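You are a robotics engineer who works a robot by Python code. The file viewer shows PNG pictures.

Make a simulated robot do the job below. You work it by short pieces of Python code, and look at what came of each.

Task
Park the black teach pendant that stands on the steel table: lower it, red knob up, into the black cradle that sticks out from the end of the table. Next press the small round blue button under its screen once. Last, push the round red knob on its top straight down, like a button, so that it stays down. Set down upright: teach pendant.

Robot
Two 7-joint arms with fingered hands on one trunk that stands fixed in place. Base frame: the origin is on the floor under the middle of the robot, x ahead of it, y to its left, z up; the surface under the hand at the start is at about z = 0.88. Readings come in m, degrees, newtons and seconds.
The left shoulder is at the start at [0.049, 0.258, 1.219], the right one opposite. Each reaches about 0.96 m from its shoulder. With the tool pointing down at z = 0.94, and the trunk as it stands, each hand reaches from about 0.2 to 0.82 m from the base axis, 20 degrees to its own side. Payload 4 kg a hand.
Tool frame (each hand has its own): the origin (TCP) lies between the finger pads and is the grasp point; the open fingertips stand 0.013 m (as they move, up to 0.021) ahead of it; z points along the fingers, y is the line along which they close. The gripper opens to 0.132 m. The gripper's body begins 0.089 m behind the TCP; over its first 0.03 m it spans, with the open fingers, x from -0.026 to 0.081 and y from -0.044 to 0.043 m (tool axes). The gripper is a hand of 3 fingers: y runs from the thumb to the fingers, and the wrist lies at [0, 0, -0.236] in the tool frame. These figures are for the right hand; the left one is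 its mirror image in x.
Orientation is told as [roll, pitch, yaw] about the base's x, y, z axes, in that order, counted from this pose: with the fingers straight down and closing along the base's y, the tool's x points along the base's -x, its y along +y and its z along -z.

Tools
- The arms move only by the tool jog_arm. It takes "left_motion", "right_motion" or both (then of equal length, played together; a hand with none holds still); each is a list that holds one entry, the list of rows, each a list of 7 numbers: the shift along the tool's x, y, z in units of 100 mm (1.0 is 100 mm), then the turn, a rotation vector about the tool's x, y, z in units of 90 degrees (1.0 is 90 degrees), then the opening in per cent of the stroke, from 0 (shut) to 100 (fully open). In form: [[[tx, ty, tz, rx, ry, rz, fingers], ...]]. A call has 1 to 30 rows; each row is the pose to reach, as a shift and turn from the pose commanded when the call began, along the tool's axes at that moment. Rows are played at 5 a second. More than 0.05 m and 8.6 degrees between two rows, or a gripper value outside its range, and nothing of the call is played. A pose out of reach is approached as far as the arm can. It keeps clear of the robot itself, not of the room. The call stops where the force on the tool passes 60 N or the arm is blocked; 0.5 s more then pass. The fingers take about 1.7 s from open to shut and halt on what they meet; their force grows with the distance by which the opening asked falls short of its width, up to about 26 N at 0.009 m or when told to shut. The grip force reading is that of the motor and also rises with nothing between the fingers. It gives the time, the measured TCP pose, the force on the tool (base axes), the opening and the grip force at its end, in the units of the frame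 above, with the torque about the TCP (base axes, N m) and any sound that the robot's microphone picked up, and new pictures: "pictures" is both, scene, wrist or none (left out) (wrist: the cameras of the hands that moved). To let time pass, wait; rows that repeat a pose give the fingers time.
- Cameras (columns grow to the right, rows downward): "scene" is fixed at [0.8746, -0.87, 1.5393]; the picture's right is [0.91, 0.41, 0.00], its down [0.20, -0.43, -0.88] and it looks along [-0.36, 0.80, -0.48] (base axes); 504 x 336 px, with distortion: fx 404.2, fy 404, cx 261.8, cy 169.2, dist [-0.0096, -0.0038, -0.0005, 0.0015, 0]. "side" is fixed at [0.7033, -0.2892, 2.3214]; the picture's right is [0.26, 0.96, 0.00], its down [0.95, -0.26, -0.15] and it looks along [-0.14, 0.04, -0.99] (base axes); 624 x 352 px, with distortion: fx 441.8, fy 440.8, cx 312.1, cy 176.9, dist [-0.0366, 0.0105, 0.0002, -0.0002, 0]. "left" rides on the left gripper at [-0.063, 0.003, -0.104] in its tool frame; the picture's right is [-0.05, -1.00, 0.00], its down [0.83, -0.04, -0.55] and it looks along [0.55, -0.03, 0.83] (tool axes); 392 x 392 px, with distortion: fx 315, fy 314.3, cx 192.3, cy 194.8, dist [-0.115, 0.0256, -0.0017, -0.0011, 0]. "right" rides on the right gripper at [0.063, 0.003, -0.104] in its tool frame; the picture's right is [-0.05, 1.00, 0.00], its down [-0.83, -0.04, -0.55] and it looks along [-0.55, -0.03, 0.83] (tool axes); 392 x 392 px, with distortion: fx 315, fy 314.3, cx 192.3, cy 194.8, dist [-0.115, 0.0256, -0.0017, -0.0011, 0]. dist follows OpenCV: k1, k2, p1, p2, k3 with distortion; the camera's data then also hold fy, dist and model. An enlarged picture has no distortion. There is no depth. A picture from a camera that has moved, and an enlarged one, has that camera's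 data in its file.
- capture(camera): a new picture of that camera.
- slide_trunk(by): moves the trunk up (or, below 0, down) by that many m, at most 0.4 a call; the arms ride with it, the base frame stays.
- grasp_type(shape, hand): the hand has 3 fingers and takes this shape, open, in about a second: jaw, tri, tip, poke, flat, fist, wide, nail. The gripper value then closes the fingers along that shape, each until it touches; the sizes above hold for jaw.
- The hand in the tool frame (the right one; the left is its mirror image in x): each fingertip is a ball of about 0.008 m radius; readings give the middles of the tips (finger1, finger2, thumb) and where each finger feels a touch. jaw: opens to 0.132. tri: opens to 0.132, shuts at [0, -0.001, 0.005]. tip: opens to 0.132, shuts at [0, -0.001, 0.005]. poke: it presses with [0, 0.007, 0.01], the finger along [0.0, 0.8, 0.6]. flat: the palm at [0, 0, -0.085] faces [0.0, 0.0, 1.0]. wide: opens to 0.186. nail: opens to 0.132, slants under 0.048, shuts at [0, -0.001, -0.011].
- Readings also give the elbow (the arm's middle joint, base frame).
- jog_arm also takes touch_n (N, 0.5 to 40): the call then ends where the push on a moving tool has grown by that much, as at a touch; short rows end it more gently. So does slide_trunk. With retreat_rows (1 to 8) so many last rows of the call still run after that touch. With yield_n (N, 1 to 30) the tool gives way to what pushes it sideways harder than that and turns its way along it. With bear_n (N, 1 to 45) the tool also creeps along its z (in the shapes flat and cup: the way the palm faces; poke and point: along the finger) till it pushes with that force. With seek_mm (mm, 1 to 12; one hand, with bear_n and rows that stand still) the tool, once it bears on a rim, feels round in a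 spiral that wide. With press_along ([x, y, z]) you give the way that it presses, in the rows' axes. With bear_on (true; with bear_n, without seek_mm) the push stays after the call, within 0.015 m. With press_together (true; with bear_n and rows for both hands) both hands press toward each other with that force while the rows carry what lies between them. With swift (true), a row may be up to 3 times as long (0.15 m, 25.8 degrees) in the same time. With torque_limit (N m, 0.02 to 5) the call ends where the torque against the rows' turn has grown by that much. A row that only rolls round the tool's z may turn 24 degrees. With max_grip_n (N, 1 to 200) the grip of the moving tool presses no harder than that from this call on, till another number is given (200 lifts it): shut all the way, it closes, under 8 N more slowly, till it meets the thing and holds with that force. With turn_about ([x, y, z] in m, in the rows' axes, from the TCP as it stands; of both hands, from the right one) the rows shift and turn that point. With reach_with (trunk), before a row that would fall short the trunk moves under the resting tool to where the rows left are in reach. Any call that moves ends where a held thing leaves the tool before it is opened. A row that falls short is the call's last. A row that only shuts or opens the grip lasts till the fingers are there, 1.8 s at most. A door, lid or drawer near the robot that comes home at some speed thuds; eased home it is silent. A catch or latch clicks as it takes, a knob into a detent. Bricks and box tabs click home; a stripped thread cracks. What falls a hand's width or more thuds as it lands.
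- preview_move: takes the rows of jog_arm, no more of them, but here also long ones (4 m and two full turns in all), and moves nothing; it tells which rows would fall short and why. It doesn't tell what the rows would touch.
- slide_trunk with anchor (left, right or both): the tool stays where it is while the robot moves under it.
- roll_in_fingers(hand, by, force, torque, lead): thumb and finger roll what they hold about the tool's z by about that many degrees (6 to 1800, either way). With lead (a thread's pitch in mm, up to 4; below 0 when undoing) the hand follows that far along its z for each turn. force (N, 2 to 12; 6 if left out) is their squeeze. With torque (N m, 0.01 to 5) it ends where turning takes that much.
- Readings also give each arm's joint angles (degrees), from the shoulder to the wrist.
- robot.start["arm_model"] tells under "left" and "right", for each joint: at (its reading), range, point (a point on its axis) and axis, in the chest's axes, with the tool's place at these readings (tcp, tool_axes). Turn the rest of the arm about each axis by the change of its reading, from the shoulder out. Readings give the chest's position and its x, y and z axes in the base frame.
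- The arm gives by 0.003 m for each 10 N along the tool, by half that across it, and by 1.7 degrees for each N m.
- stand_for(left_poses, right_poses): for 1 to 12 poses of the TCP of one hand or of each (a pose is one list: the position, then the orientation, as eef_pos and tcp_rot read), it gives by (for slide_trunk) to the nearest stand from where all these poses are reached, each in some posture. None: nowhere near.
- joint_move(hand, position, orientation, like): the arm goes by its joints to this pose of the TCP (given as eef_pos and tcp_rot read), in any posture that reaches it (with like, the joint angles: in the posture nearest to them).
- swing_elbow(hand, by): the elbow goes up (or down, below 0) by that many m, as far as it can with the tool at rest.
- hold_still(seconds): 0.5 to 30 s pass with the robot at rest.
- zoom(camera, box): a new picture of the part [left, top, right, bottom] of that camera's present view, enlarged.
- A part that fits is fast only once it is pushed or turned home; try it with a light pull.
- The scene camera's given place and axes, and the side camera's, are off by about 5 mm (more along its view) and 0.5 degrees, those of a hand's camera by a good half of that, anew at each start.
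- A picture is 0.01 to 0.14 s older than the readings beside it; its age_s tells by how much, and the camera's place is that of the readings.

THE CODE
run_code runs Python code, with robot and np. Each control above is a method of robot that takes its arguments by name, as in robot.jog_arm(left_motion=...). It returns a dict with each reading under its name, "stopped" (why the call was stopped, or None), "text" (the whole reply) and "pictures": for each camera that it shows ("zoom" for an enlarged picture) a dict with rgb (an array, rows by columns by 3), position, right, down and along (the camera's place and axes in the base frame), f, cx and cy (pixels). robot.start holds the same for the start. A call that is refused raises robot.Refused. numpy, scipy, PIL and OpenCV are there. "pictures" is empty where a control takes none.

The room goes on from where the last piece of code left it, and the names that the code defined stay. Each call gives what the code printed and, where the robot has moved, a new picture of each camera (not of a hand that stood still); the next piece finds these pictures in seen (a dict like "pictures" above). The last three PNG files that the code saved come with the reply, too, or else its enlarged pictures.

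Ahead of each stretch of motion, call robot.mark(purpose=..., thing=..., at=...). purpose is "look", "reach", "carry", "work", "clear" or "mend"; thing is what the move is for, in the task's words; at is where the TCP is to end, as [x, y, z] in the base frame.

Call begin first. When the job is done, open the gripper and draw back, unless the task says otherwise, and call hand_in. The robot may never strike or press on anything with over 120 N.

Request:
begin()

```text
The code runs in /workdir/runs/start0.
clock: 0.0
left_eef_pos: [0.4123, 0.0514, 1.3387]
left_tcp_rot: [0.1, 0.1, 0.0]
left_ft_force: [-0.1, -0.9, 0.2]
left_ft_torque: [0.03, 0.0, 0.02]
left_opening: 0.1318
left_gripper_force: 0.0
left_shape: jaw
left_fingertips: [[-0.012, 0.074, 0.0047], [0.0129, 0.0737, 0.0054], [0.0002, -0.0753, 0.0035]]
left_joint angles: [130.9, 24.7, -81.2, 82.1, -59.8, 115.2, -23.3]
left_elbow: [0.3109, 0.375, 1.4037]
right_eef_pos: [0.4554, -0.4633, 1.247]
right_tcp_rot: [0.1, 0.0, -0.1]
right_ft_force: [-0.6, -0.2, 0.2]
right_ft_torque: [-0.01, 0.01, 0.0]
right_opening: 0.1319
right_gripper_force: 0.0
right_shape: jaw
right_fingertips: [[0.0119, 0.074, 0.0049], [-0.0113, 0.0743, 0.0049], [0.0002, -0.0752, 0.0036]]
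right_joint angles: [5.0, 128.4, 7.5, 88.1, -51.6, 95.2, 93.2]
right_elbow: [0.0831, -0.5245, 1.432]
trunk travel left (down, up): [-0.25, 0.212]
chest position: [0.0132, -0.0014, 1.2228]
chest axes: [[0.9929, 0.0, -0.1189], [0.0002, 1.0, 0.0014], [0.1189, -0.0014, 0.9929]]
at 0 s; pictures: scene, right, left, side
```

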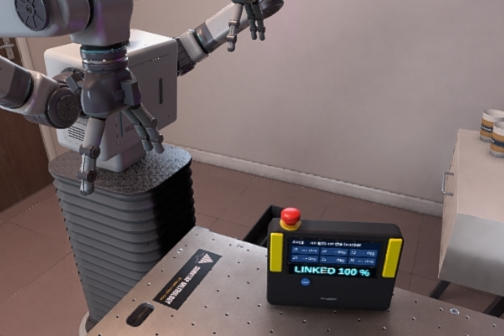

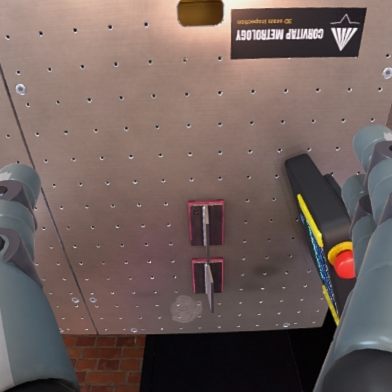

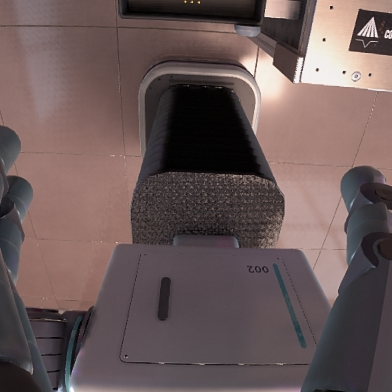

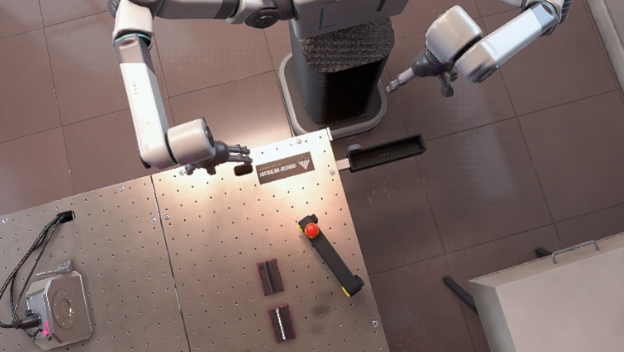

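```python
import numpy as np, cv2
from PIL import Image
print(robot.start.keys())
for k,v in robot.start['pictures'].items():
    print(k, {a:(b if a!='rgb' else b.shape) for a,b in v.items()})
print(robot.start['arm_model'])
Z={}
Z['s1']=robot.zoom(camera='scene', box=[240,190,420,330])['pictures']['zoom']
Z['t1']=robot.zoom(camera='side', box=[320,110,440,200])['pictures']['zoom']
Z['t2']=robot.zoom(camera='side', box=[270,200,390,310])['pictures']['zoom']
for k,v in Z.items():
    print(k, {a:(b if a!='rgb' else b.shape) for a,b in v.items()})
    Image.fromarray(v['rgb']).save(k+'.png')
```

```text
dict_keys(['stopped', 'text', 'clock', 'left_eef_pos', 'left_tcp_rot', 'left_ft_force', 'left_ft_torque', 'left_opening', 'left_gripper_force', 'left_shape', 'left_fingertips', 'left_joint angles', 'left_elbow', 'right_eef_pos', 'right_tcp_rot', 'right_ft_force', 'right_ft_torque', 'right_opening', 'right_gripper_force', 'right_shape', 'right_fingertips', 'right_joint angles', 'right_elbow', 'trunk travel left (down, up)', 'chest position', 'chest axes', 'pictures', 'arm_model'])
scene {'position': array([ 0.8746, -0.87  ,  1.5393]), 'right': array([0.9119, 0.4105, 0.    ]), 'down': array([ 0.1956, -0.4345, -0.8792]), 'along': array([-0.3609,  0.8017, -0.4765]), 'f': 404.2, 'cx': 261.8, 'cy': 169.2, 'fy': 404.0, 'dist': array([-0.0096, -0.0038, -0.0005,  0.0015,  0.    ]), 'model': 'radial', 'age_s': 0.022, 'rgb': (336, 504, 3)}
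right {'position': array([ 0.3941, -0.4599,  1.3522]), 'right': array([5.320e-02, 9.986e-01, 9.000e-04]), 'down': array([ 0.8311, -0.0448,  0.5543]), 'along': array([ 0.5536, -0.0288, -0.8323]), 'f': 315.0, 'cx': 192.3, 'cy': 194.8, 'fy': 314.3, 'dist': array([-0.115 ,  0.0256, -0.0017, -0.0011,  0.    ]), 'model': 'radial', 'age_s': 0.018, 'rgb': (392, 392, 3)}
left {'position': array([0.475 , 0.0537, 1.4425]), 'right': array([ 0.0522, -0.9987, -0.    ]), 'down': array([-0.8302, -0.0433,  0.5556]), 'along': array([-0.555 , -0.029 , -0.8313]), 'f': 315.0, 'cx': 192.3, 'cy': 194.8, 'fy': 314.3, 'dist': array([-0.115 ,  0.0256, -0.0017, -0.0011,  0.    ]), 'model': 'radial', 'age_s': 0.023, 'rgb': (392, 392, 3)}
side {'position': array([ 0.7033, -0.2892,  2.3214]), 'right': array([0.2636, 0.9646, 0.    ]), 'down': array([ 0.9539, -0.2607, -0.1484]), 'along': array([-0.1431,  0.0391, -0.9889]), 'f': 441.8, 'cx': 312.1, 'cy': 176.9, 'fy': 440.8, 'dist': array([-0.0366,  0.0105,  0.0002, -0.0002,  0.    ]), 'model': 'radial', 'age_s': 0.022, 'rgb': (352, 624, 3)}
{'left': {'at': [130.9, 24.74, -81.19, 82.1, -59.77, 115.16, -23.26], 'range': [[-66.0, 170.0], [-23.0, 147.0], [-147.0, 147.0], [2.0, 144.0], [-164.0, 164.0], [-115.0, 115.0], [-172.0, 172.0]], 'point': [[0.036, 0.1863, 0.0003], [0.036, 0.2599, 0.0002], [0.1058, 0.3026, 0.061], [0.2752, 0.374, 0.215], [0.3318, 0.292, 0.2875], [0.3491, 0.0559, 0.3985], [0.3558, 0.0558, 0.3439]], 'axis': [[-0.0002, -1.0, 0.0014], [-0.6572, 0.0012, 0.7537], [-0.6846, -0.4192, -0.5963], [0.6977, -0.1402, -0.7025], [-0.3031, 0.8308, -0.4668], [0.9121, 0.3948, 0.1105], [-0.121, 0.0019, 0.9926]], 'slides': [False, False, False, False, False, False, False], 'tcp': [0.3777, 0.0554, 0.1639], 'tool_axes': [[-0.9927, 0.0001, -0.121], [0.0004, 1.0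, -0.0018], [0.121, -0.0019, -0.9926]]}, 'right': {'at': [4.98, 128.43, 7.46, 88.11, -51.63, 95.22, 93.19], 'range': [[-66.0, 170.0], [-23.0, 147.0], [-147.0, 147.0], [2.0, 144.0], [-164.0, 164.0], [-115.0, 115.0], [-172.0, 172.0]], 'point': [[0.036, -0.1829, 0.0008], [0.036, -0.2565, 0.0009], [0.0302, -0.3362, 0.0641], [0.0478, -0.5197, 0.2175], [0.1613, -0.5379, 0.262], [0.4049, -0.4589, 0.3148], [0.4115, -0.459, 0.2602]], 'axis': [[-0.0002, -1.0, 0.0014], [-0.9959, 0.0, -0.09], [-0.0561, -0.7826, 0.6201], [-0.1992, 0.6173, 0.7611], [0.976, 0.055, 0.2108], [-0.0544, 0.9985, -0.0085], [0.1213, -0.0018, -0.9926]], 'slides': [False, False, False, False, False, False, False], 'tcp': [0.4335, -0.4593, 0.0802], 'tool_axes': [[-0.9926, 0.0006, -0.1213], [0.0008, 1.0, -0.0017], [0.1213, -0.0018, -0.9926]]}}
s1 {'position': array([ 0.8746, -0.87  ,  1.5393]), 'right': array([0.9119, 0.4105, 0.    ]), 'down': array([ 0.1956, -0.4345, -0.8792]), 'along': array([-0.3609,  0.8017, -0.4765]), 'f': 954.3, 'cx': 90.8, 'cy': -49.2, 'age_s': 0.022, 'rgb': (332, 504, 3)}
t1 {'position': array([ 0.7033, -0.2892,  2.3214]), 'right': array([0.2636, 0.9646, 0.    ]), 'down': array([ 0.9539, -0.2607, -0.1484]), 'along': array([-0.1431,  0.0391, -0.9889]), 'f': 1708.0, 'cx': 48.4, 'cy': 260.3, 'age_s': 0.022, 'rgb': (350, 624, 3)}
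t2 {'position': array([ 0.7033, -0.2892,  2.3214]), 'right': array([0.2636, 0.9646, 0.    ]), 'down': array([ 0.9539, -0.2607, -0.1484]), 'along': array([-0.1431,  0.0391, -0.9889]), 'f': 1396.0, 'cx': 255.0, 'cy': -73.2, 'age_s': 0.022, 'rgb': (350, 624, 3)}
at 0 s; pictures: s1.png, t1.png, t2.png
```

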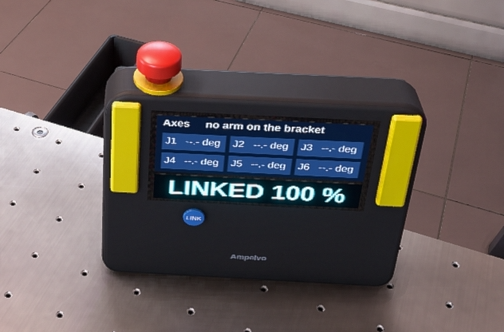

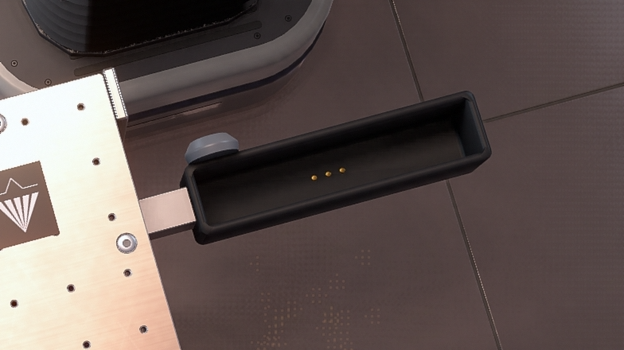

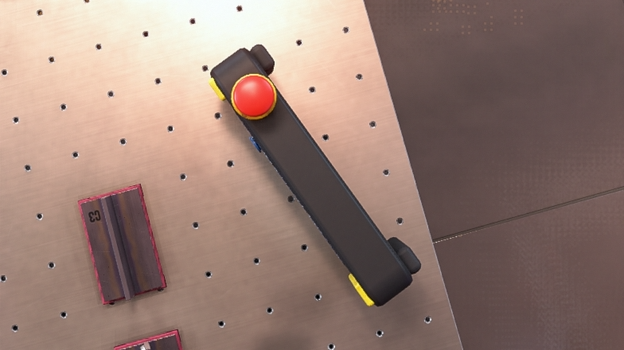

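```python
def zoom(cam, box, name, up=2):
    p=robot.zoom(camera=cam, box=box)['pictures']['zoom']
    Z[name]=p
    im=Image.fromarray(p['rgb'])
    im=im.resize((im.width*up, im.height*up), Image.BICUBIC)
    im.save(name+'.png')
    print(name, p['rgb'].shape, p['f'],p['cx'],p['cy'])
    return p
zoom('scene',[225,190,315,260],'s2')
zoom('left',[100,0,320,90],'l1',3)
zoom('right',[250,130,392,340],'r1',2)
```

```text
s2 (332, 504, 3) 1913.0 213.1 -98.7
l1 (392, 392, 3) 529.8 163.0 371.9
r1 (392, 392, 3) 547.5 7.5 118.4
at 0 s; pictures: s2.png, l1.png, r1.png
```

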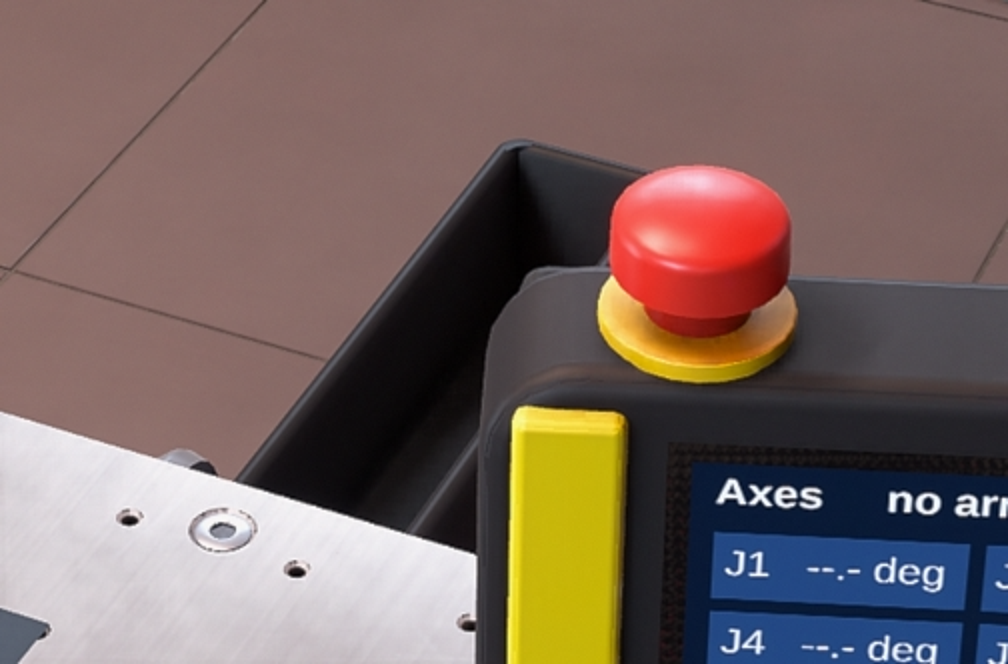

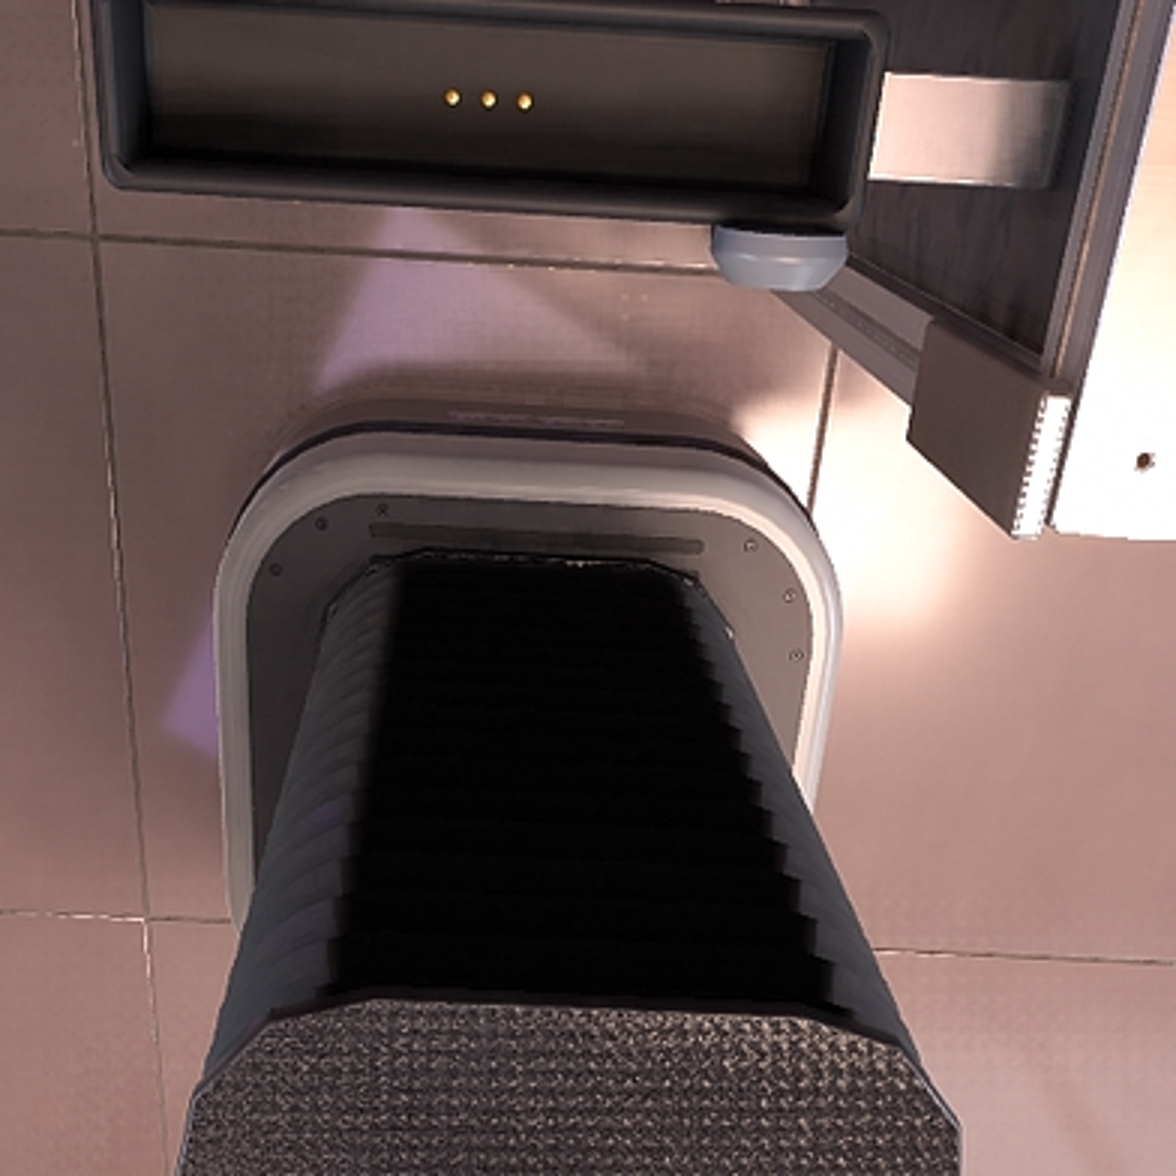

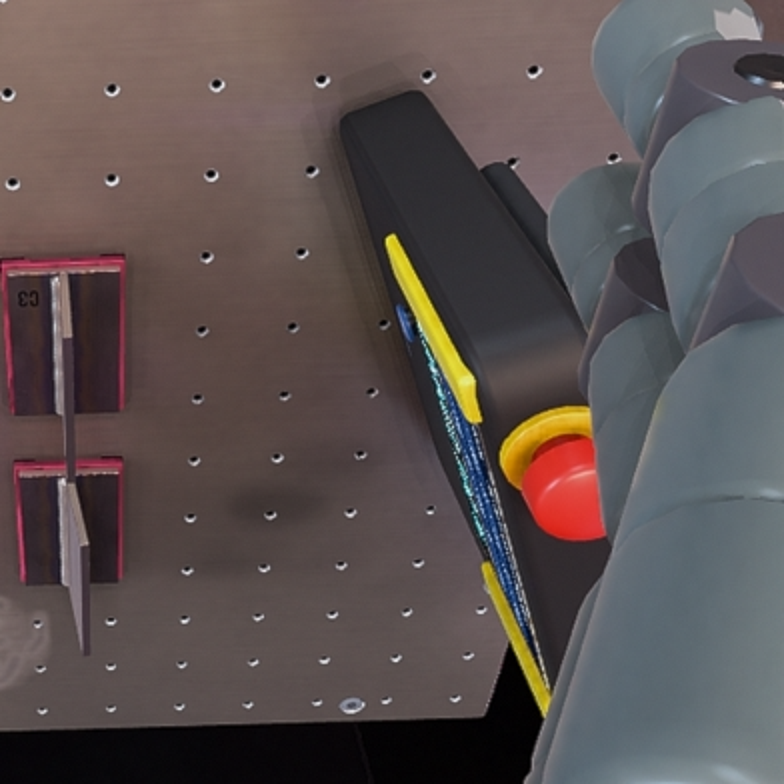

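```python
from scipy.spatial.transform import Rotation as Rot
def ray(p,u,v):
    fy=p.get('fy',p['f'])
    x=(u-p['cx'])/p['f']; y=(v-p['cy'])/fy
    if p.get('dist') is not None:
        K=np.array([[p['f'],0,p['cx']],[0,fy,p['cy']],[0,0,1]])
        x,y=cv2.undistortPoints(np.array([[[u,v]]],float),K,np.array(p['dist'],float))[0,0]
    d=np.array(p['right'])*x+np.array(p['down'])*y+np.array(p['along'])
    return np.array(p['position'],float), d/np.linalg.norm(d)
def proj(p,X):
    d=np.array(X,float)-p['position']
    c=np.array([d@p['right'],d@p['down'],d@p['along']])
    fy=p.get('fy',p['f'])
    if p.get('dist') is not None:
        K=np.array([[p['f'],0,p['cx']],[0,fy,p['cy']],[0,0,1]])
        return cv2.projectPoints(c[None],np.zeros(3),np.zeros(3),K,np.array(p['dist'],float))[0][0,0]
    return np.array([p['f']*c[0]/c[2]+p['cx'],fy*c[1]/c[2]+p['cy']])
def onz(p,u,v,z):
    o,d=ray(p,u,v); return o+d*(z-o[2])/d[2]
def tri(*obs):
    A=np.zeros((3,3));b=np.zeros(3);rs=[]
    for p,u,v in obs:
        o,d=ray(p,u,v);M=np.eye(3)-np.outer(d,d);A+=M;b+=M@o;rs.append((o,d))
    X=np.linalg.solve(A,b)
    return X,[round(float(np.linalg.norm(np.cross(X-o,d))),4) for o,d in rs]
np.set_printoptions(precision=4,suppress=True)
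def up(name,u,v,k): return (Z[name],(u+.5)/k-.5,(v+.5)/k-.5)
zoom('side',[330,122,434,182],'t3',2)
zoom('side',[280,205,384,305],'t4',2)
zoom('scene',[255,195,415,325],'s3',2)
```

```text
t3 (350, 624, 3) 2562.0 -94.8 320.3
t4 (350, 624, 3) 1536.4 242.4 -98.2
s3 (332, 504, 3) 1027.9 65.6 -65.9
at 0 s; pictures: t3.png, t4.png, s3.png
```

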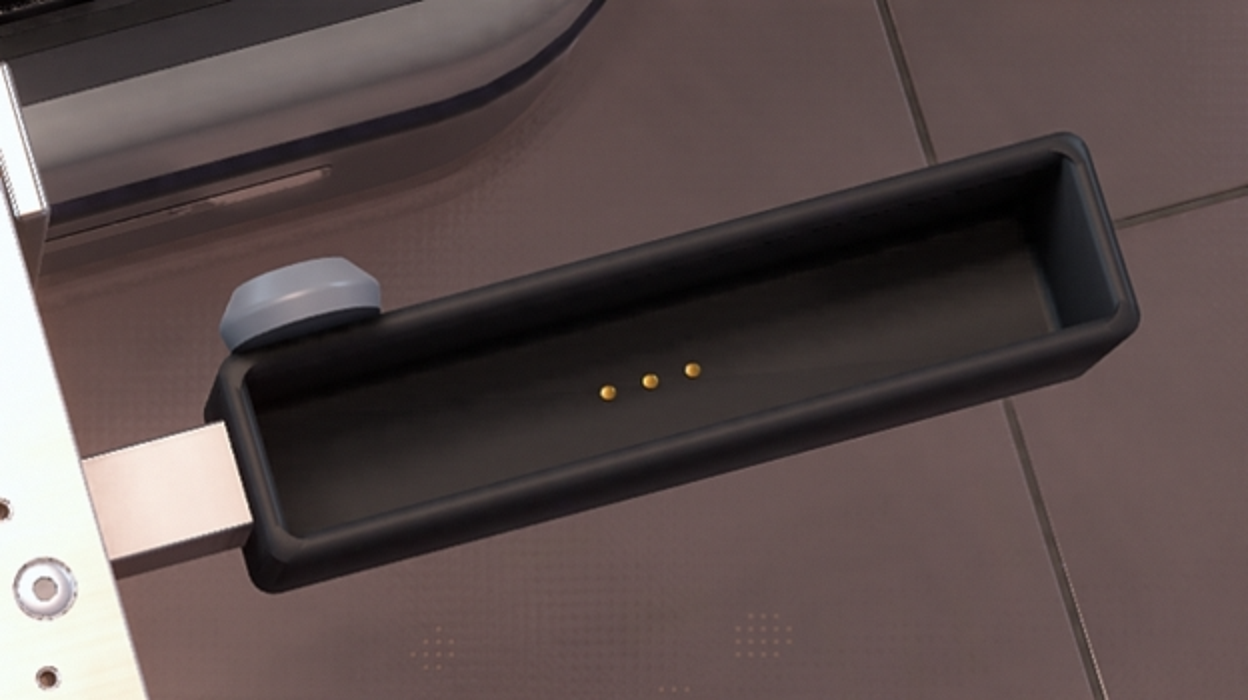

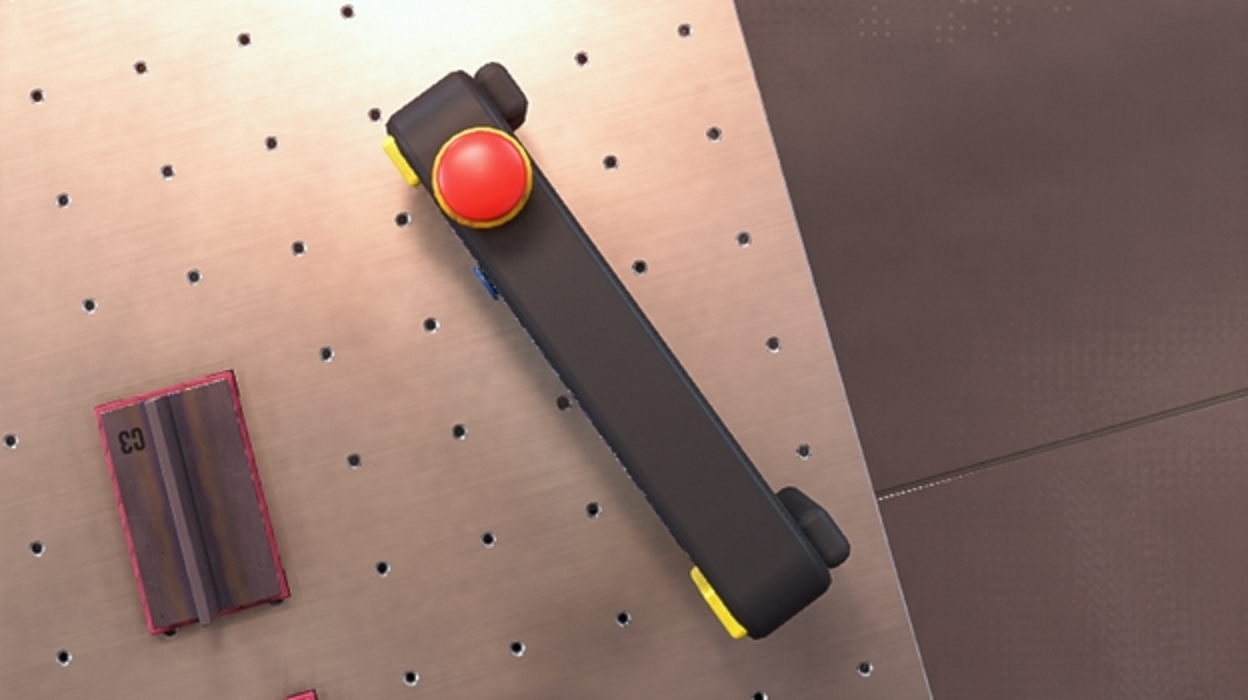

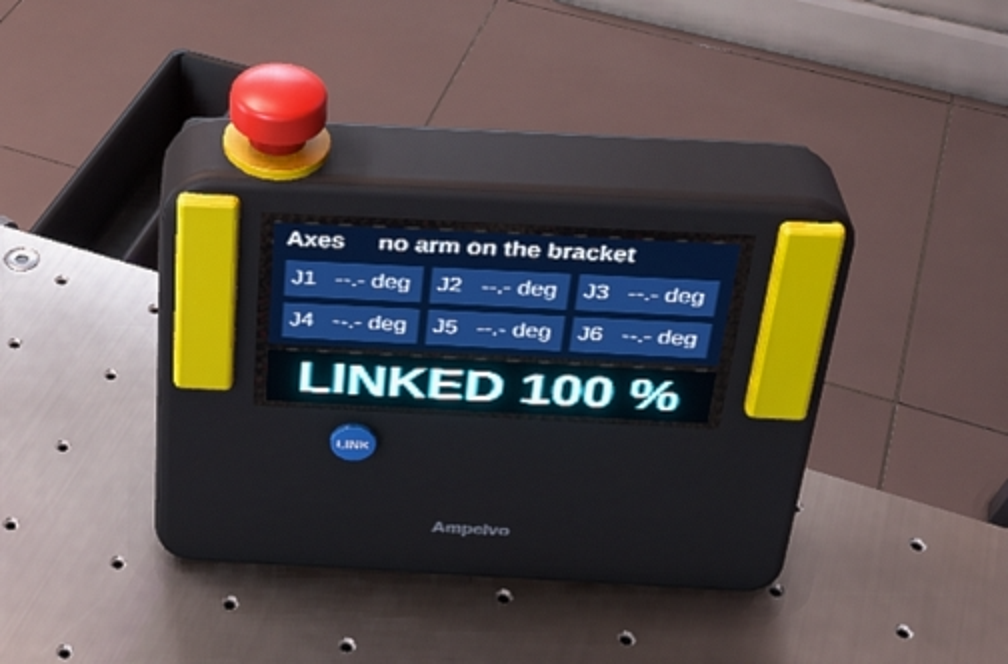

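```python
print('screw',tri(up('t3',45,588,2),up('s2',223,529,2)))
print('hole',tri(up('t3',48,678,2),up('s2',296,569,2)))
print('knobtop',tri(up('t4',481,174,2),up('s2',700,200,2)))
print('blue',tri(up('t4',483,283,2),up('s3',352,443,2),up('r1',401,322,2)))
print('yellow L top outer',tri(up('t4',385,143,2),up('s3',178,197,2),up('r1',463,388,2)))
print('yellow R top outer',tri(up('t4',738,637,2),up('s3',841,227,2)))
for a,b in zip([(608,393),(650,381),(692,370)],[(525,101),(488,99),(452,97)]):
    print('pin',tri(up('t3',*a,2),up('l1',*b,3)))
print('rim corner -x+y',tri(up('t3',1068,143,2),up('s2',517,145,2),up('l1',113,180,3)))
print('rim corner -x+y',tri(up('t3',1068,143,2),up('s2',517,145,2)))
print('rim corner -x+y',tri(up('t3',1068,143,2),up('l1',113,180,3)))
print('rim corner -x-y',tri(up('t3',230,368,2),up('l1',850,217,3)))
print('rim corner +x-y',tri(up('t3',280,548,2),up('l1',880,22,3)))
print('bar',tri(up('t3',224,422,2),up('l1',870,177,3)),tri(up('t3',251,521,2),up('l1',886,73,3)))
print('pend bottom', onz(*up('s3',165,560,2),0.88), onz(*up('s3',775,592,2),0.88))
```

```text
screw (array([ 0.4985, -0.1648,  0.8889]), [0.0004, 0.0004])
hole (array([ 0.5232, -0.1709,  0.8885]), [0.0006, 0.0006])
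knobtop (array([ 0.6687, -0.2817,  1.1144]), [0.0003, 0.0003])
blue (array([ 0.7097, -0.2959,  0.963 ]), [0.0038, 0.003, 0.006])
yellow L top outer (array([ 0.6454, -0.3189,  1.078 ]), [0.0036, 0.0024, 0.0051])
yellow R top outer (array([ 0.8674, -0.2316,  1.0763]), [0.0018, 0.0018])
pin (array([0.4611, 0.0397, 0.7203]), [0.0004, 0.0004])
pin (array([0.4609, 0.0538, 0.7199]), [0.0003, 0.0003])
pin (array([0.461 , 0.0677, 0.7199]), [0.0004, 0.0004])
rim corner -x+y (array([0.432 , 0.1878, 0.7787]), [0.0004, 0.0017, 0.0018])
rim corner -x+y (array([0.4332, 0.1875, 0.7794]), [0.0007, 0.0007])
rim corner -x+y (array([0.4301, 0.1899, 0.769 ]), [0.0008, 0.0008])
rim corner -x-y (array([ 0.4318, -0.081 ,  0.7741]), [0.0005, 0.0005])
rim corner +x-y (array([ 0.4904, -0.0813,  0.7736]), [0.0011, 0.0011])
bar (array([ 0.4455, -0.087 ,  0.7677]), [0.0006, 0.0006]) (array([ 0.4773, -0.0872,  0.7655]), [0.0006, 0.0006])
pend bottom [ 0.6352 -0.3045  0.88  ] [ 0.869  -0.2179  0.88  ]
at 0 s; pictures: none, as the robot has not moved
```

```python
t4h=[(37,96),(140,67),(244,39),(347,11),(63,200),(167,172),(271,143),(374,114),(582,58),(685,30),(89,305),(194,276),(298,248),(402,219),(610,162),(713,133),(326,353),(431,324),(640,267),(743,238),(773,344),(803,451),(864,668),(63,657),(410,677)]
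for h in t4h: print(h,onz(*up('t4',*h,2),0.88))
print()
for h in [(8,94),(112,89),(217,85),(322,80),(429,75),(534,70),(13,183),(112,180),(211,175),(311,171),(206,257),(203,330),(197,399),(194,460),(191,517),(42,710),(455,699)]:
    print(h,onz(*up('r1',*h,2),0.88))
print()
for h in [(230,603),(347,646),(504,596),(626,639),(776,590),(904,632),(917,545),(117,562),(65,652),(10,523),(62,446),(110,374),(61,280)]:
    print(h,onz(*up('s3',*h,2),0.88))
print(onz(*up('l1',1144,461,3),0.88))
zoom('left',[272,0,392,100],'l2',2)
zoom('right',[0,0,392,392],'r0',3)
```

```text
(37, 96) [ 0.5726 -0.4708  0.88  ]
(140, 67) [ 0.5722 -0.421   0.88  ]
(244, 39) [ 0.5723 -0.3707  0.88  ]
(347, 11) [ 0.5724 -0.3208  0.88  ]
(63, 200) [ 0.6226 -0.4709  0.88  ]
(167, 172) [ 0.6228 -0.421   0.88  ]
(271, 143) [ 0.6226 -0.3708  0.88  ]
(374, 114) [ 0.6223 -0.321   0.88  ]
(582, 58) [ 0.6227 -0.2202  0.88  ]
(685, 30) [ 0.6228 -0.1701  0.88  ]
(89, 305) [ 0.6726 -0.471   0.88  ]
(194, 276) [ 0.6725 -0.4208  0.88  ]
(298, 248) [ 0.6728 -0.371   0.88  ]
(402, 219) [ 0.6727 -0.321   0.88  ]
(610, 162) [ 0.6728 -0.2206  0.88  ]
(713, 133) [ 0.6725 -0.1706  0.88  ]
(326, 353) [ 0.7227 -0.3708  0.88  ]
(431, 324) [ 0.7227 -0.3206  0.88  ]
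(640, 267) [ 0.7231 -0.2202  0.88  ]
(743, 238) [ 0.7229 -0.1705  0.88  ]
(773, 344) [ 0.7731 -0.1705  0.88  ]
(803, 451) [ 0.8234 -0.1706  0.88  ]
(864, 668) [ 0.9237 -0.1708  0.88  ]
(63, 657) [ 0.8229 -0.5212  0.88  ]
(410, 677) [ 0.873  -0.3711  0.88  ]

(8, 94) [ 0.6261 -0.4754  0.88  ]
(112, 89) [ 0.6261 -0.4259  0.88  ]
(217, 85) [ 0.6267 -0.3762  0.88  ]
(322, 80) [ 0.6267 -0.3267  0.88  ]
(429, 75) [ 0.6268 -0.2766  0.88  ]
(534, 70) [ 0.6269 -0.2276  0.88  ]
(13, 183) [ 0.6754 -0.4757  0.88  ]
(112, 180) [ 0.6764 -0.4262  0.88  ]
(211, 175) [ 0.6761 -0.3768  0.88  ]
(311, 171) [ 0.6765 -0.3271  0.88  ]
(206, 257) [ 0.726  -0.3771  0.88  ]
(203, 330) [ 0.7748 -0.3767  0.88  ]
(197, 399) [ 0.8253 -0.378   0.88  ]
(194, 460) [ 0.8741 -0.3779  0.88  ]
(191, 517) [ 0.9236 -0.378   0.88  ]
(42, 710) [ 1.1217 -0.479   0.88  ]
(455, 699) [ 1.1245 -0.1812  0.88  ]

(230, 603) [ 0.6682 -0.3145  0.88  ]
(347, 646) [ 0.7186 -0.3154  0.88  ]
(504, 596) [ 0.7687 -0.2653  0.88  ]
(626, 639) [ 0.8187 -0.2666  0.88  ]
(776, 590) [ 0.8692 -0.2166  0.88  ]
(904, 632) [ 0.9192 -0.2176  0.88  ]
(917, 545) [ 0.9192 -0.1678  0.88  ]
(117, 562) [ 0.6175 -0.3137  0.88  ]
(65, 652) [ 0.6179 -0.364   0.88  ]
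(10, 523) [ 0.5672 -0.3129  0.88  ]
(62, 446) [ 0.5676 -0.2632  0.88  ]
(110, 374) [ 0.5677 -0.2126  0.88  ]
(61, 280) [ 0.5177 -0.1619  0.88  ]
[ 0.3737 -0.1702  0.88  ]
l2 (392, 392, 3) 899.1 -231.7 631.3
r0 (392, 392, 3) 286.6 191.2 193.5
at 0 s; pictures: l2.png, r0.png
```

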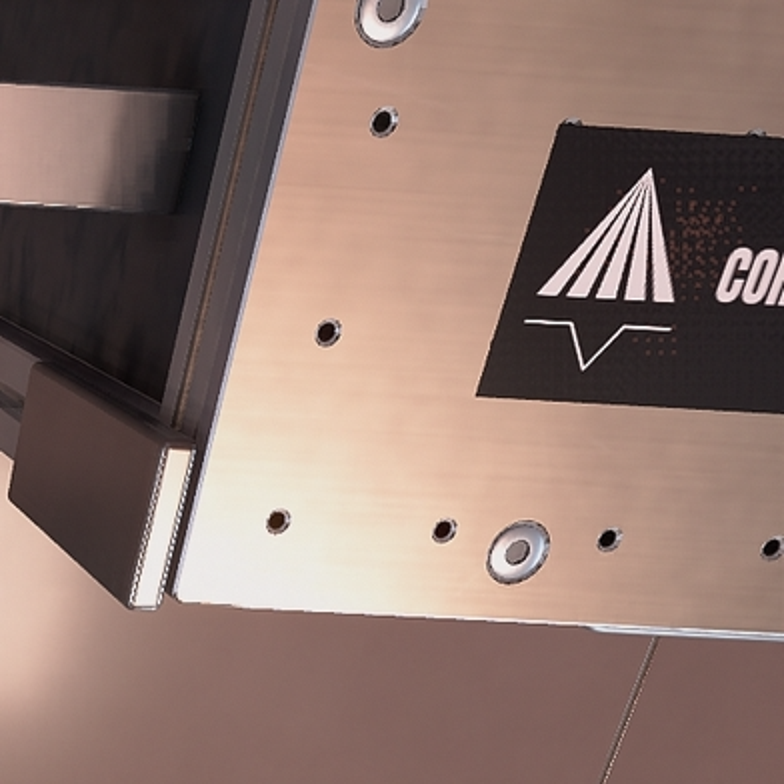

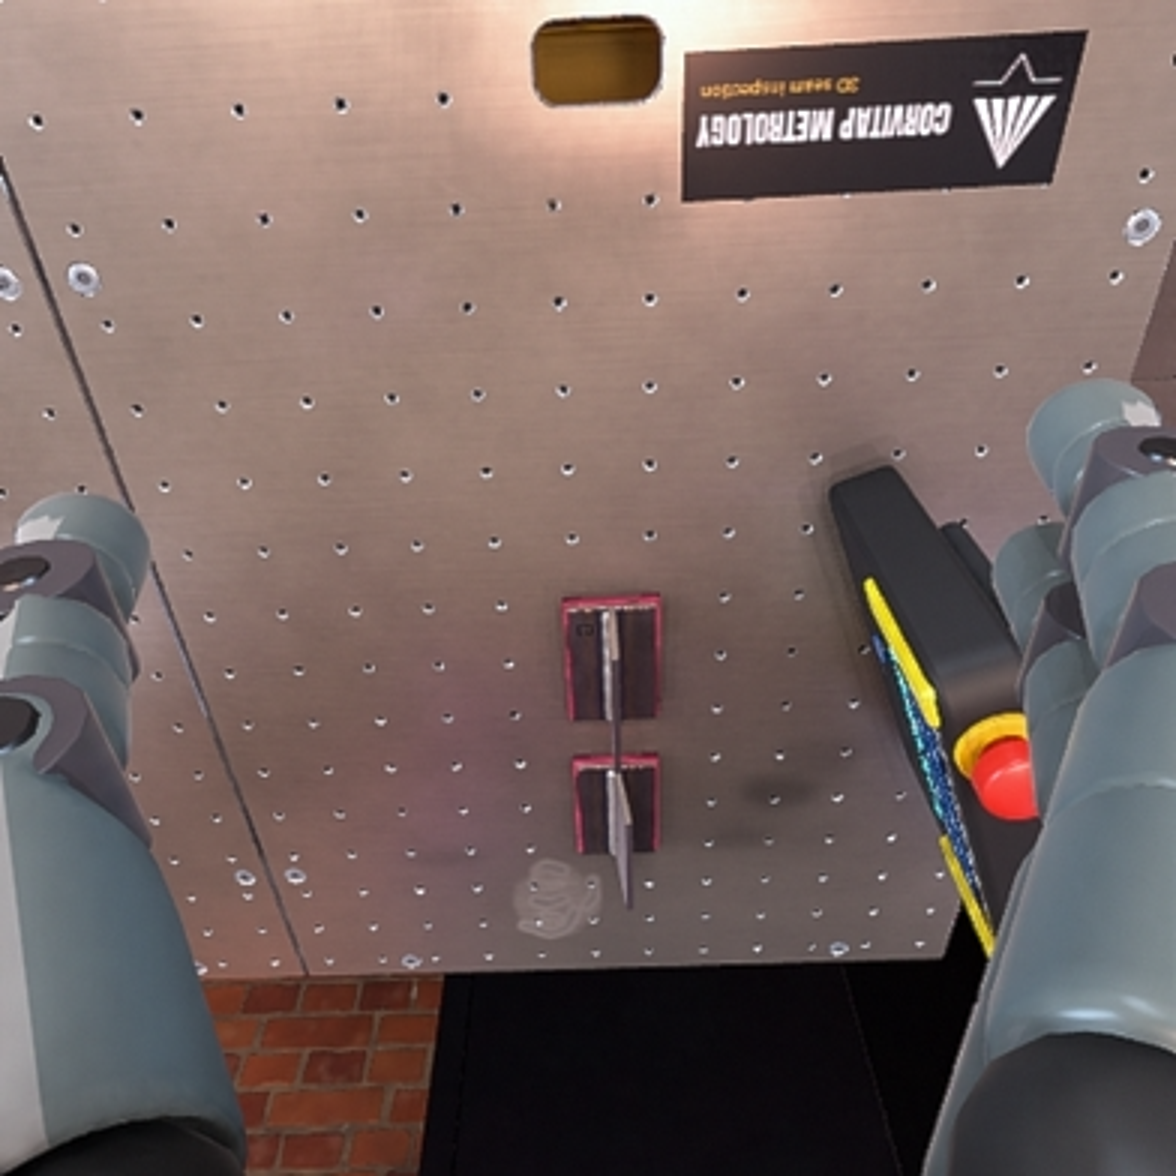

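```python
from scipy.optimize import least_squares
def G(X,g0): return (int(round((X[0]-g0[0])/0.05)),int(round((X[1]-g0[1])/0.05)))
obs=[]  # cam, pic, u,v, (i,j)
def add(cam,name,k,pts,g0):
    for h in pts:
        p,u,v=up(name,*h,k); obs.append((cam,p,u,v,G(onz(p,u,v,0.88),g0)))
add('side','t4',2,t4h,(0.3727,-0.1705))
add('side','t3',2,[(48,678)],(0.3727,-0.1705))
add('side','t1',1,[(80,106),(24,121),(96,161),(112,217),(127,273),(70,288),(13,303),(143,329)],(0.3727,-0.1705))
add('right','r1',2,[(8,94),(112,89),(217,85),(322,80),(429,75),(534,70),(13,183),(112,180),(211,175),(311,171),(206,257),(203,330),(197,399),(194,460),(191,517),(42,710),(455,699)],(0.376,-0.177))
add('right','r0',3,[(37,121),(138,115),(238,109),(341,104),(444,98),(74,229),(169,224),(360,214),(650,200),(1146,174),(1115,276),(1022,281),(835,290),(650,298),(377,311),(108,324),(1089,366),(737,382),(138,410),(164,486),(486,471),(188,554),(210,616),(300,669)],(0.376,-0.177))
add('scene','s3',2,[(230,603),(347,646),(504,596),(626,639),(776,590),(904,632),(917,545),(117,562),(65,652),(10,523),(62,446),(110,374),(61,280)],(0.368,-0.165))
add('scene','s2',2,[(296,569),(129,517)],(0.368,-0.165))
add('left','l2',2,[(278,521),(444,530),(609,538),(772,547),(327,332),(383,121)],(0.3727,-0.1705))
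free=[[('side',)+up('t3',*a,2),('left',)+up('l1',*b,3)] for a,b in zip([(608,393),(650,381),(692,370)],[(525,101),(488,99),(452,97)])]
free.append([('side',)+up('t3',45,588,2),('scene',)+up('s2',223,529,2),('right',)+up('r0',1143,226,3),('left',)+up('l2',390,8,2)])
free.append([('side',)+up('t4',481,174,2),('scene',)+up('s2',700,200,2)])
cams=['side','scene','left','right']
sig={'side':(0.005,0.5),'scene':(0.005,0.5),'left':(0.003,0.3),'right':(0.003,0.3)}
def corr(p,c):
    q=dict(p); A=np.array([p['right'],p['down'],p['along']]).T
    A2=A@Rot.from_rotvec(c[3:]).as_matrix()
    q['position']=np.array(p['position'])+A@c[:3]
    q['right'],q['down'],q['along']=A2.T
    return q
def res(x):
    C={c:x[6*i:6*i+6] for i,c in enumerate(cams)}
    gx,gy,gz,gyaw=x[24:28]; r=[]
    for cam,p,u,v,(i,j) in obs:
        X=np.array([gx+0.05*(i*np.cos(gyaw)-j*np.sin(gyaw)),gy+0.05*(i*np.sin(gyaw)+j*np.cos(gyaw)),gz])
        r+=list((proj(corr(p,C[cam]),X)-[u,v])/0.6)
    for n,f in enumerate(free):
        X=x[28+3*n:31+3*n]
        for cam,p,u,v in f: r+=list((proj(corr(p,C[cam]),X)-[u,v])/(0.6 if n<4 else 4))
    for c in cams:
        r+=list(C[c][:3]/sig[c][0]*1.5)+list(C[c][3:]/np.radians(sig[c][1])*1.5)
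    return np.array(r)
x0=np.r_[np.zeros(24),0.3727,-0.1705,0.88,0,np.concatenate([tri(*[o[1:] for o in f])[0] for f in free])]
s=least_squares(res,x0,x_scale=0.003,loss='soft_l1')
CC={c:s.x[6*i:6*i+6] for i,c in enumerate(cams)}
for c in cams: print(c,CC[c][:3],np.degrees(CC[c][3:]))
cov=np.linalg.inv(s.jac.T@s.jac)
print(s.x[24:28],np.sqrt(np.diag(cov))[24:28]); print(s.x[28:].reshape(-1,3)); print(np.sqrt(np.diag(cov))[28:].reshape(-1,3))
print(np.sqrt(np.mean(res(s.x)**2)),np.abs(res(s.x)).max())
```

```text
side [-0.0001  0.0006  0.0053] [-0.114  -0.0651  0.0453]
scene [ 0.0008  0.0039 -0.0054] [-0.2697 -0.0368 -0.4365]
left [ 0.0001 -0.0004 -0.0017] [0.0916 0.0175 0.1825]
right [ 0.0012 -0.0019 -0.0023] [-0.0111  0.1708 -0.2055]
[ 0.375  -0.1726  0.8778 -0.0017] [0.0021 0.0018 0.0022 0.0026]
[[ 0.4633  0.038   0.7103]
 [ 0.463   0.0523  0.7094]
 [ 0.4631  0.0663  0.7089]
 [ 0.5    -0.1666  0.8778]
 [ 0.6708 -0.2835  1.107 ]]
[[0.0025 0.0023 0.0057]
 [0.0025 0.0023 0.0059]
 [0.0025 0.0024 0.0062]
 [0.0021 0.0018 0.0022]
 [0.0026 0.0035 0.0037]]
0.4467493876218238 1.6222590723702452
at 0 s; pictures: none, as the robot has not moved
```

```python
camof={'t':'side','s':'scene','l':'left','r':'right'}
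def cu(name,u,v,k):
    p,u,v=up(name,u,v,k); return corr(p,CC[camof[name[0]]]),u,v
print('blue',tri(cu('t4',483,283,2),cu('s3',352,443,2),cu('r1',401,322,2)))
print('yellow L top outer',tri(cu('t4',385,143,2),cu('s3',178,197,2),cu('r1',463,388,2)))
print('yellow R top outer',tri(cu('t4',738,637,2),cu('s3',841,227,2)))
print('yellow L bot outer',tri(cu('s3',175,385,2),cu('r1',386,240,2)))
print('yellow R bot inner',tri(cu('s3',746,416,2),cu('r1',483,566,2)))
print('knobtop',tri(cu('t4',481,174,2),cu('s2',700,200,2)))
print('rim corner -x+y',tri(cu('t3',1068,143,2),cu('s2',517,145,2),cu('l1',113,180,3)))
print('rim corner -x-y',tri(cu('t3',230,368,2),cu('l1',850,217,3)))
print('rim corner +x-y',tri(cu('t3',280,548,2),cu('l1',880,22,3)))
def drawpolys(p,polys,name,k=2,gamma=0.7):
    im=(255*(p['rgb']/255.)**gamma).astype(np.uint8)
    im=cv2.resize(im,None,fx=k,fy=k,interpolation=cv2.INTER_CUBIC)
    for P,col in polys:
        uv=np.array([(proj(p,X)+.5)*k-.5 for X in P])
        cv2.polylines(im,[np.round(uv*16).astype(np.int32)],False,col,1,cv2.LINE_AA,4)
    Image.fromarray(im).save(name+'.png')
def rrect(w,h,r,n=6):
    P=[]
    for (sx,sy,a0) in [(1,1,0),(-1,1,90),(-1,-1,180),(1,-1,270)]:
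        for a in np.radians(np.linspace(a0,a0+90,n)): P.append([sx*(w/2-r)+r*np.cos(a),sy*(h/2-r)+r*np.sin(a)])
    return np.array(P+[P[0]])
def pend_polys(c,R,W=0.25,H=0.2,T=0.042):
    out=[]
    for s_,col in [(-1,(0,255,0)),(1,(0,255,255))]:
        P=rrect(W,H,0.015); out.append(([c+R@np.array([a,s_*T/2,b+H/2]) for a,b in P],col))
    return out
zt=1.075
for h in [(388,126),(463,69),(831,583),(755,641)]: print(onz(*cu('t4',*h,2),zt-0.008))
for h in [(447,215),(690,560),(535,160),(778,495)]: print(onz(*cu('t4',*h,2),zt))
print('bottom',onz(*cu('s3',180,558,2),0.879), onz(*cu('s3',765,590,2),0.879))
```

```text
blue (array([ 0.7124, -0.2949,  0.9548]), [0.0003, 0.0005, 0.0007])
yellow L top outer (array([ 0.6472, -0.3182,  1.0713]), [0.0007, 0.001, 0.0006])
yellow R top outer (array([ 0.8705, -0.2337,  1.0709]), [0.0005, 0.0005])
yellow L bot outer (array([ 0.6474, -0.3191,  0.981 ]), [0.0005, 0.0005])
yellow R bot inner (array([ 0.8515, -0.2422,  0.9808]), [0.0009, 0.0009])
knobtop (array([ 0.6707, -0.2836,  1.107 ]), [0.0001, 0.0001])
rim corner -x+y (array([0.4335, 0.1883, 0.7658]), [0.0014, 0.0014, 0.0015])
rim corner -x-y (array([ 0.4338, -0.0837,  0.7678]), [0.0001, 0.0001])
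rim corner +x-y (array([ 0.4927, -0.084 ,  0.7683]), [0.001, 0.001])
[ 0.641  -0.3147  1.067 ]
[ 0.6268 -0.2793  1.067 ]
[ 0.8613 -0.1923  1.067 ]
[ 0.8748 -0.2275  1.067 ]
[ 0.6819 -0.3009  1.075 ]
[ 0.8371 -0.244   1.075 ]
[ 0.6701 -0.2611  1.075 ]
[ 0.8222 -0.2036  1.075 ]
bottom [ 0.6476 -0.311   0.879 ] [ 0.8709 -0.2263  0.879 ]
at 0 s; pictures: none, as the robot has not moved
```

```python
def cp(name): return corr(Z[name],CC[camof[name[0]]])
PY=20.6; PR=Rot.from_euler('z',PY,degrees=True).as_matrix()
PC=np.array([0.7508,-0.2530,0.878])
def pend_polys(c,R,W=0.25,H=0.205,T=0.044):
    out=[]
    for s_,col in [(-1,(0,255,0)),(1,(0,255,255))]:
        P=rrect(W,H,0.015); out.append(([c+R@np.array([a,s_*T/2,b+H/2]) for a,b in P],col))
    return out
for n in ['s3','t4','r1']: drawpolys(cp(n),pend_polys(PC,PR),'o_'+n)
for X in [[0.7124,-0.2949,0.9548],[0.6707,-0.2836,1.107],[0.6472,-0.3182,1.0713],[0.8705,-0.2337,1.0709],[0.6474,-0.3191,0.981]]:
    print(PR.T@(np.array(X)-PC))
```

```text
[-0.0507 -0.0257  0.0768]
[-0.0857 -0.0005  0.229 ]
[-0.1199 -0.0246  0.1933]
[ 0.1188 -0.024   0.1929]
[-0.12   -0.0255  0.103 ]
at 0 s; pictures: o_s3.png, o_t4.png, o_r1.png
```

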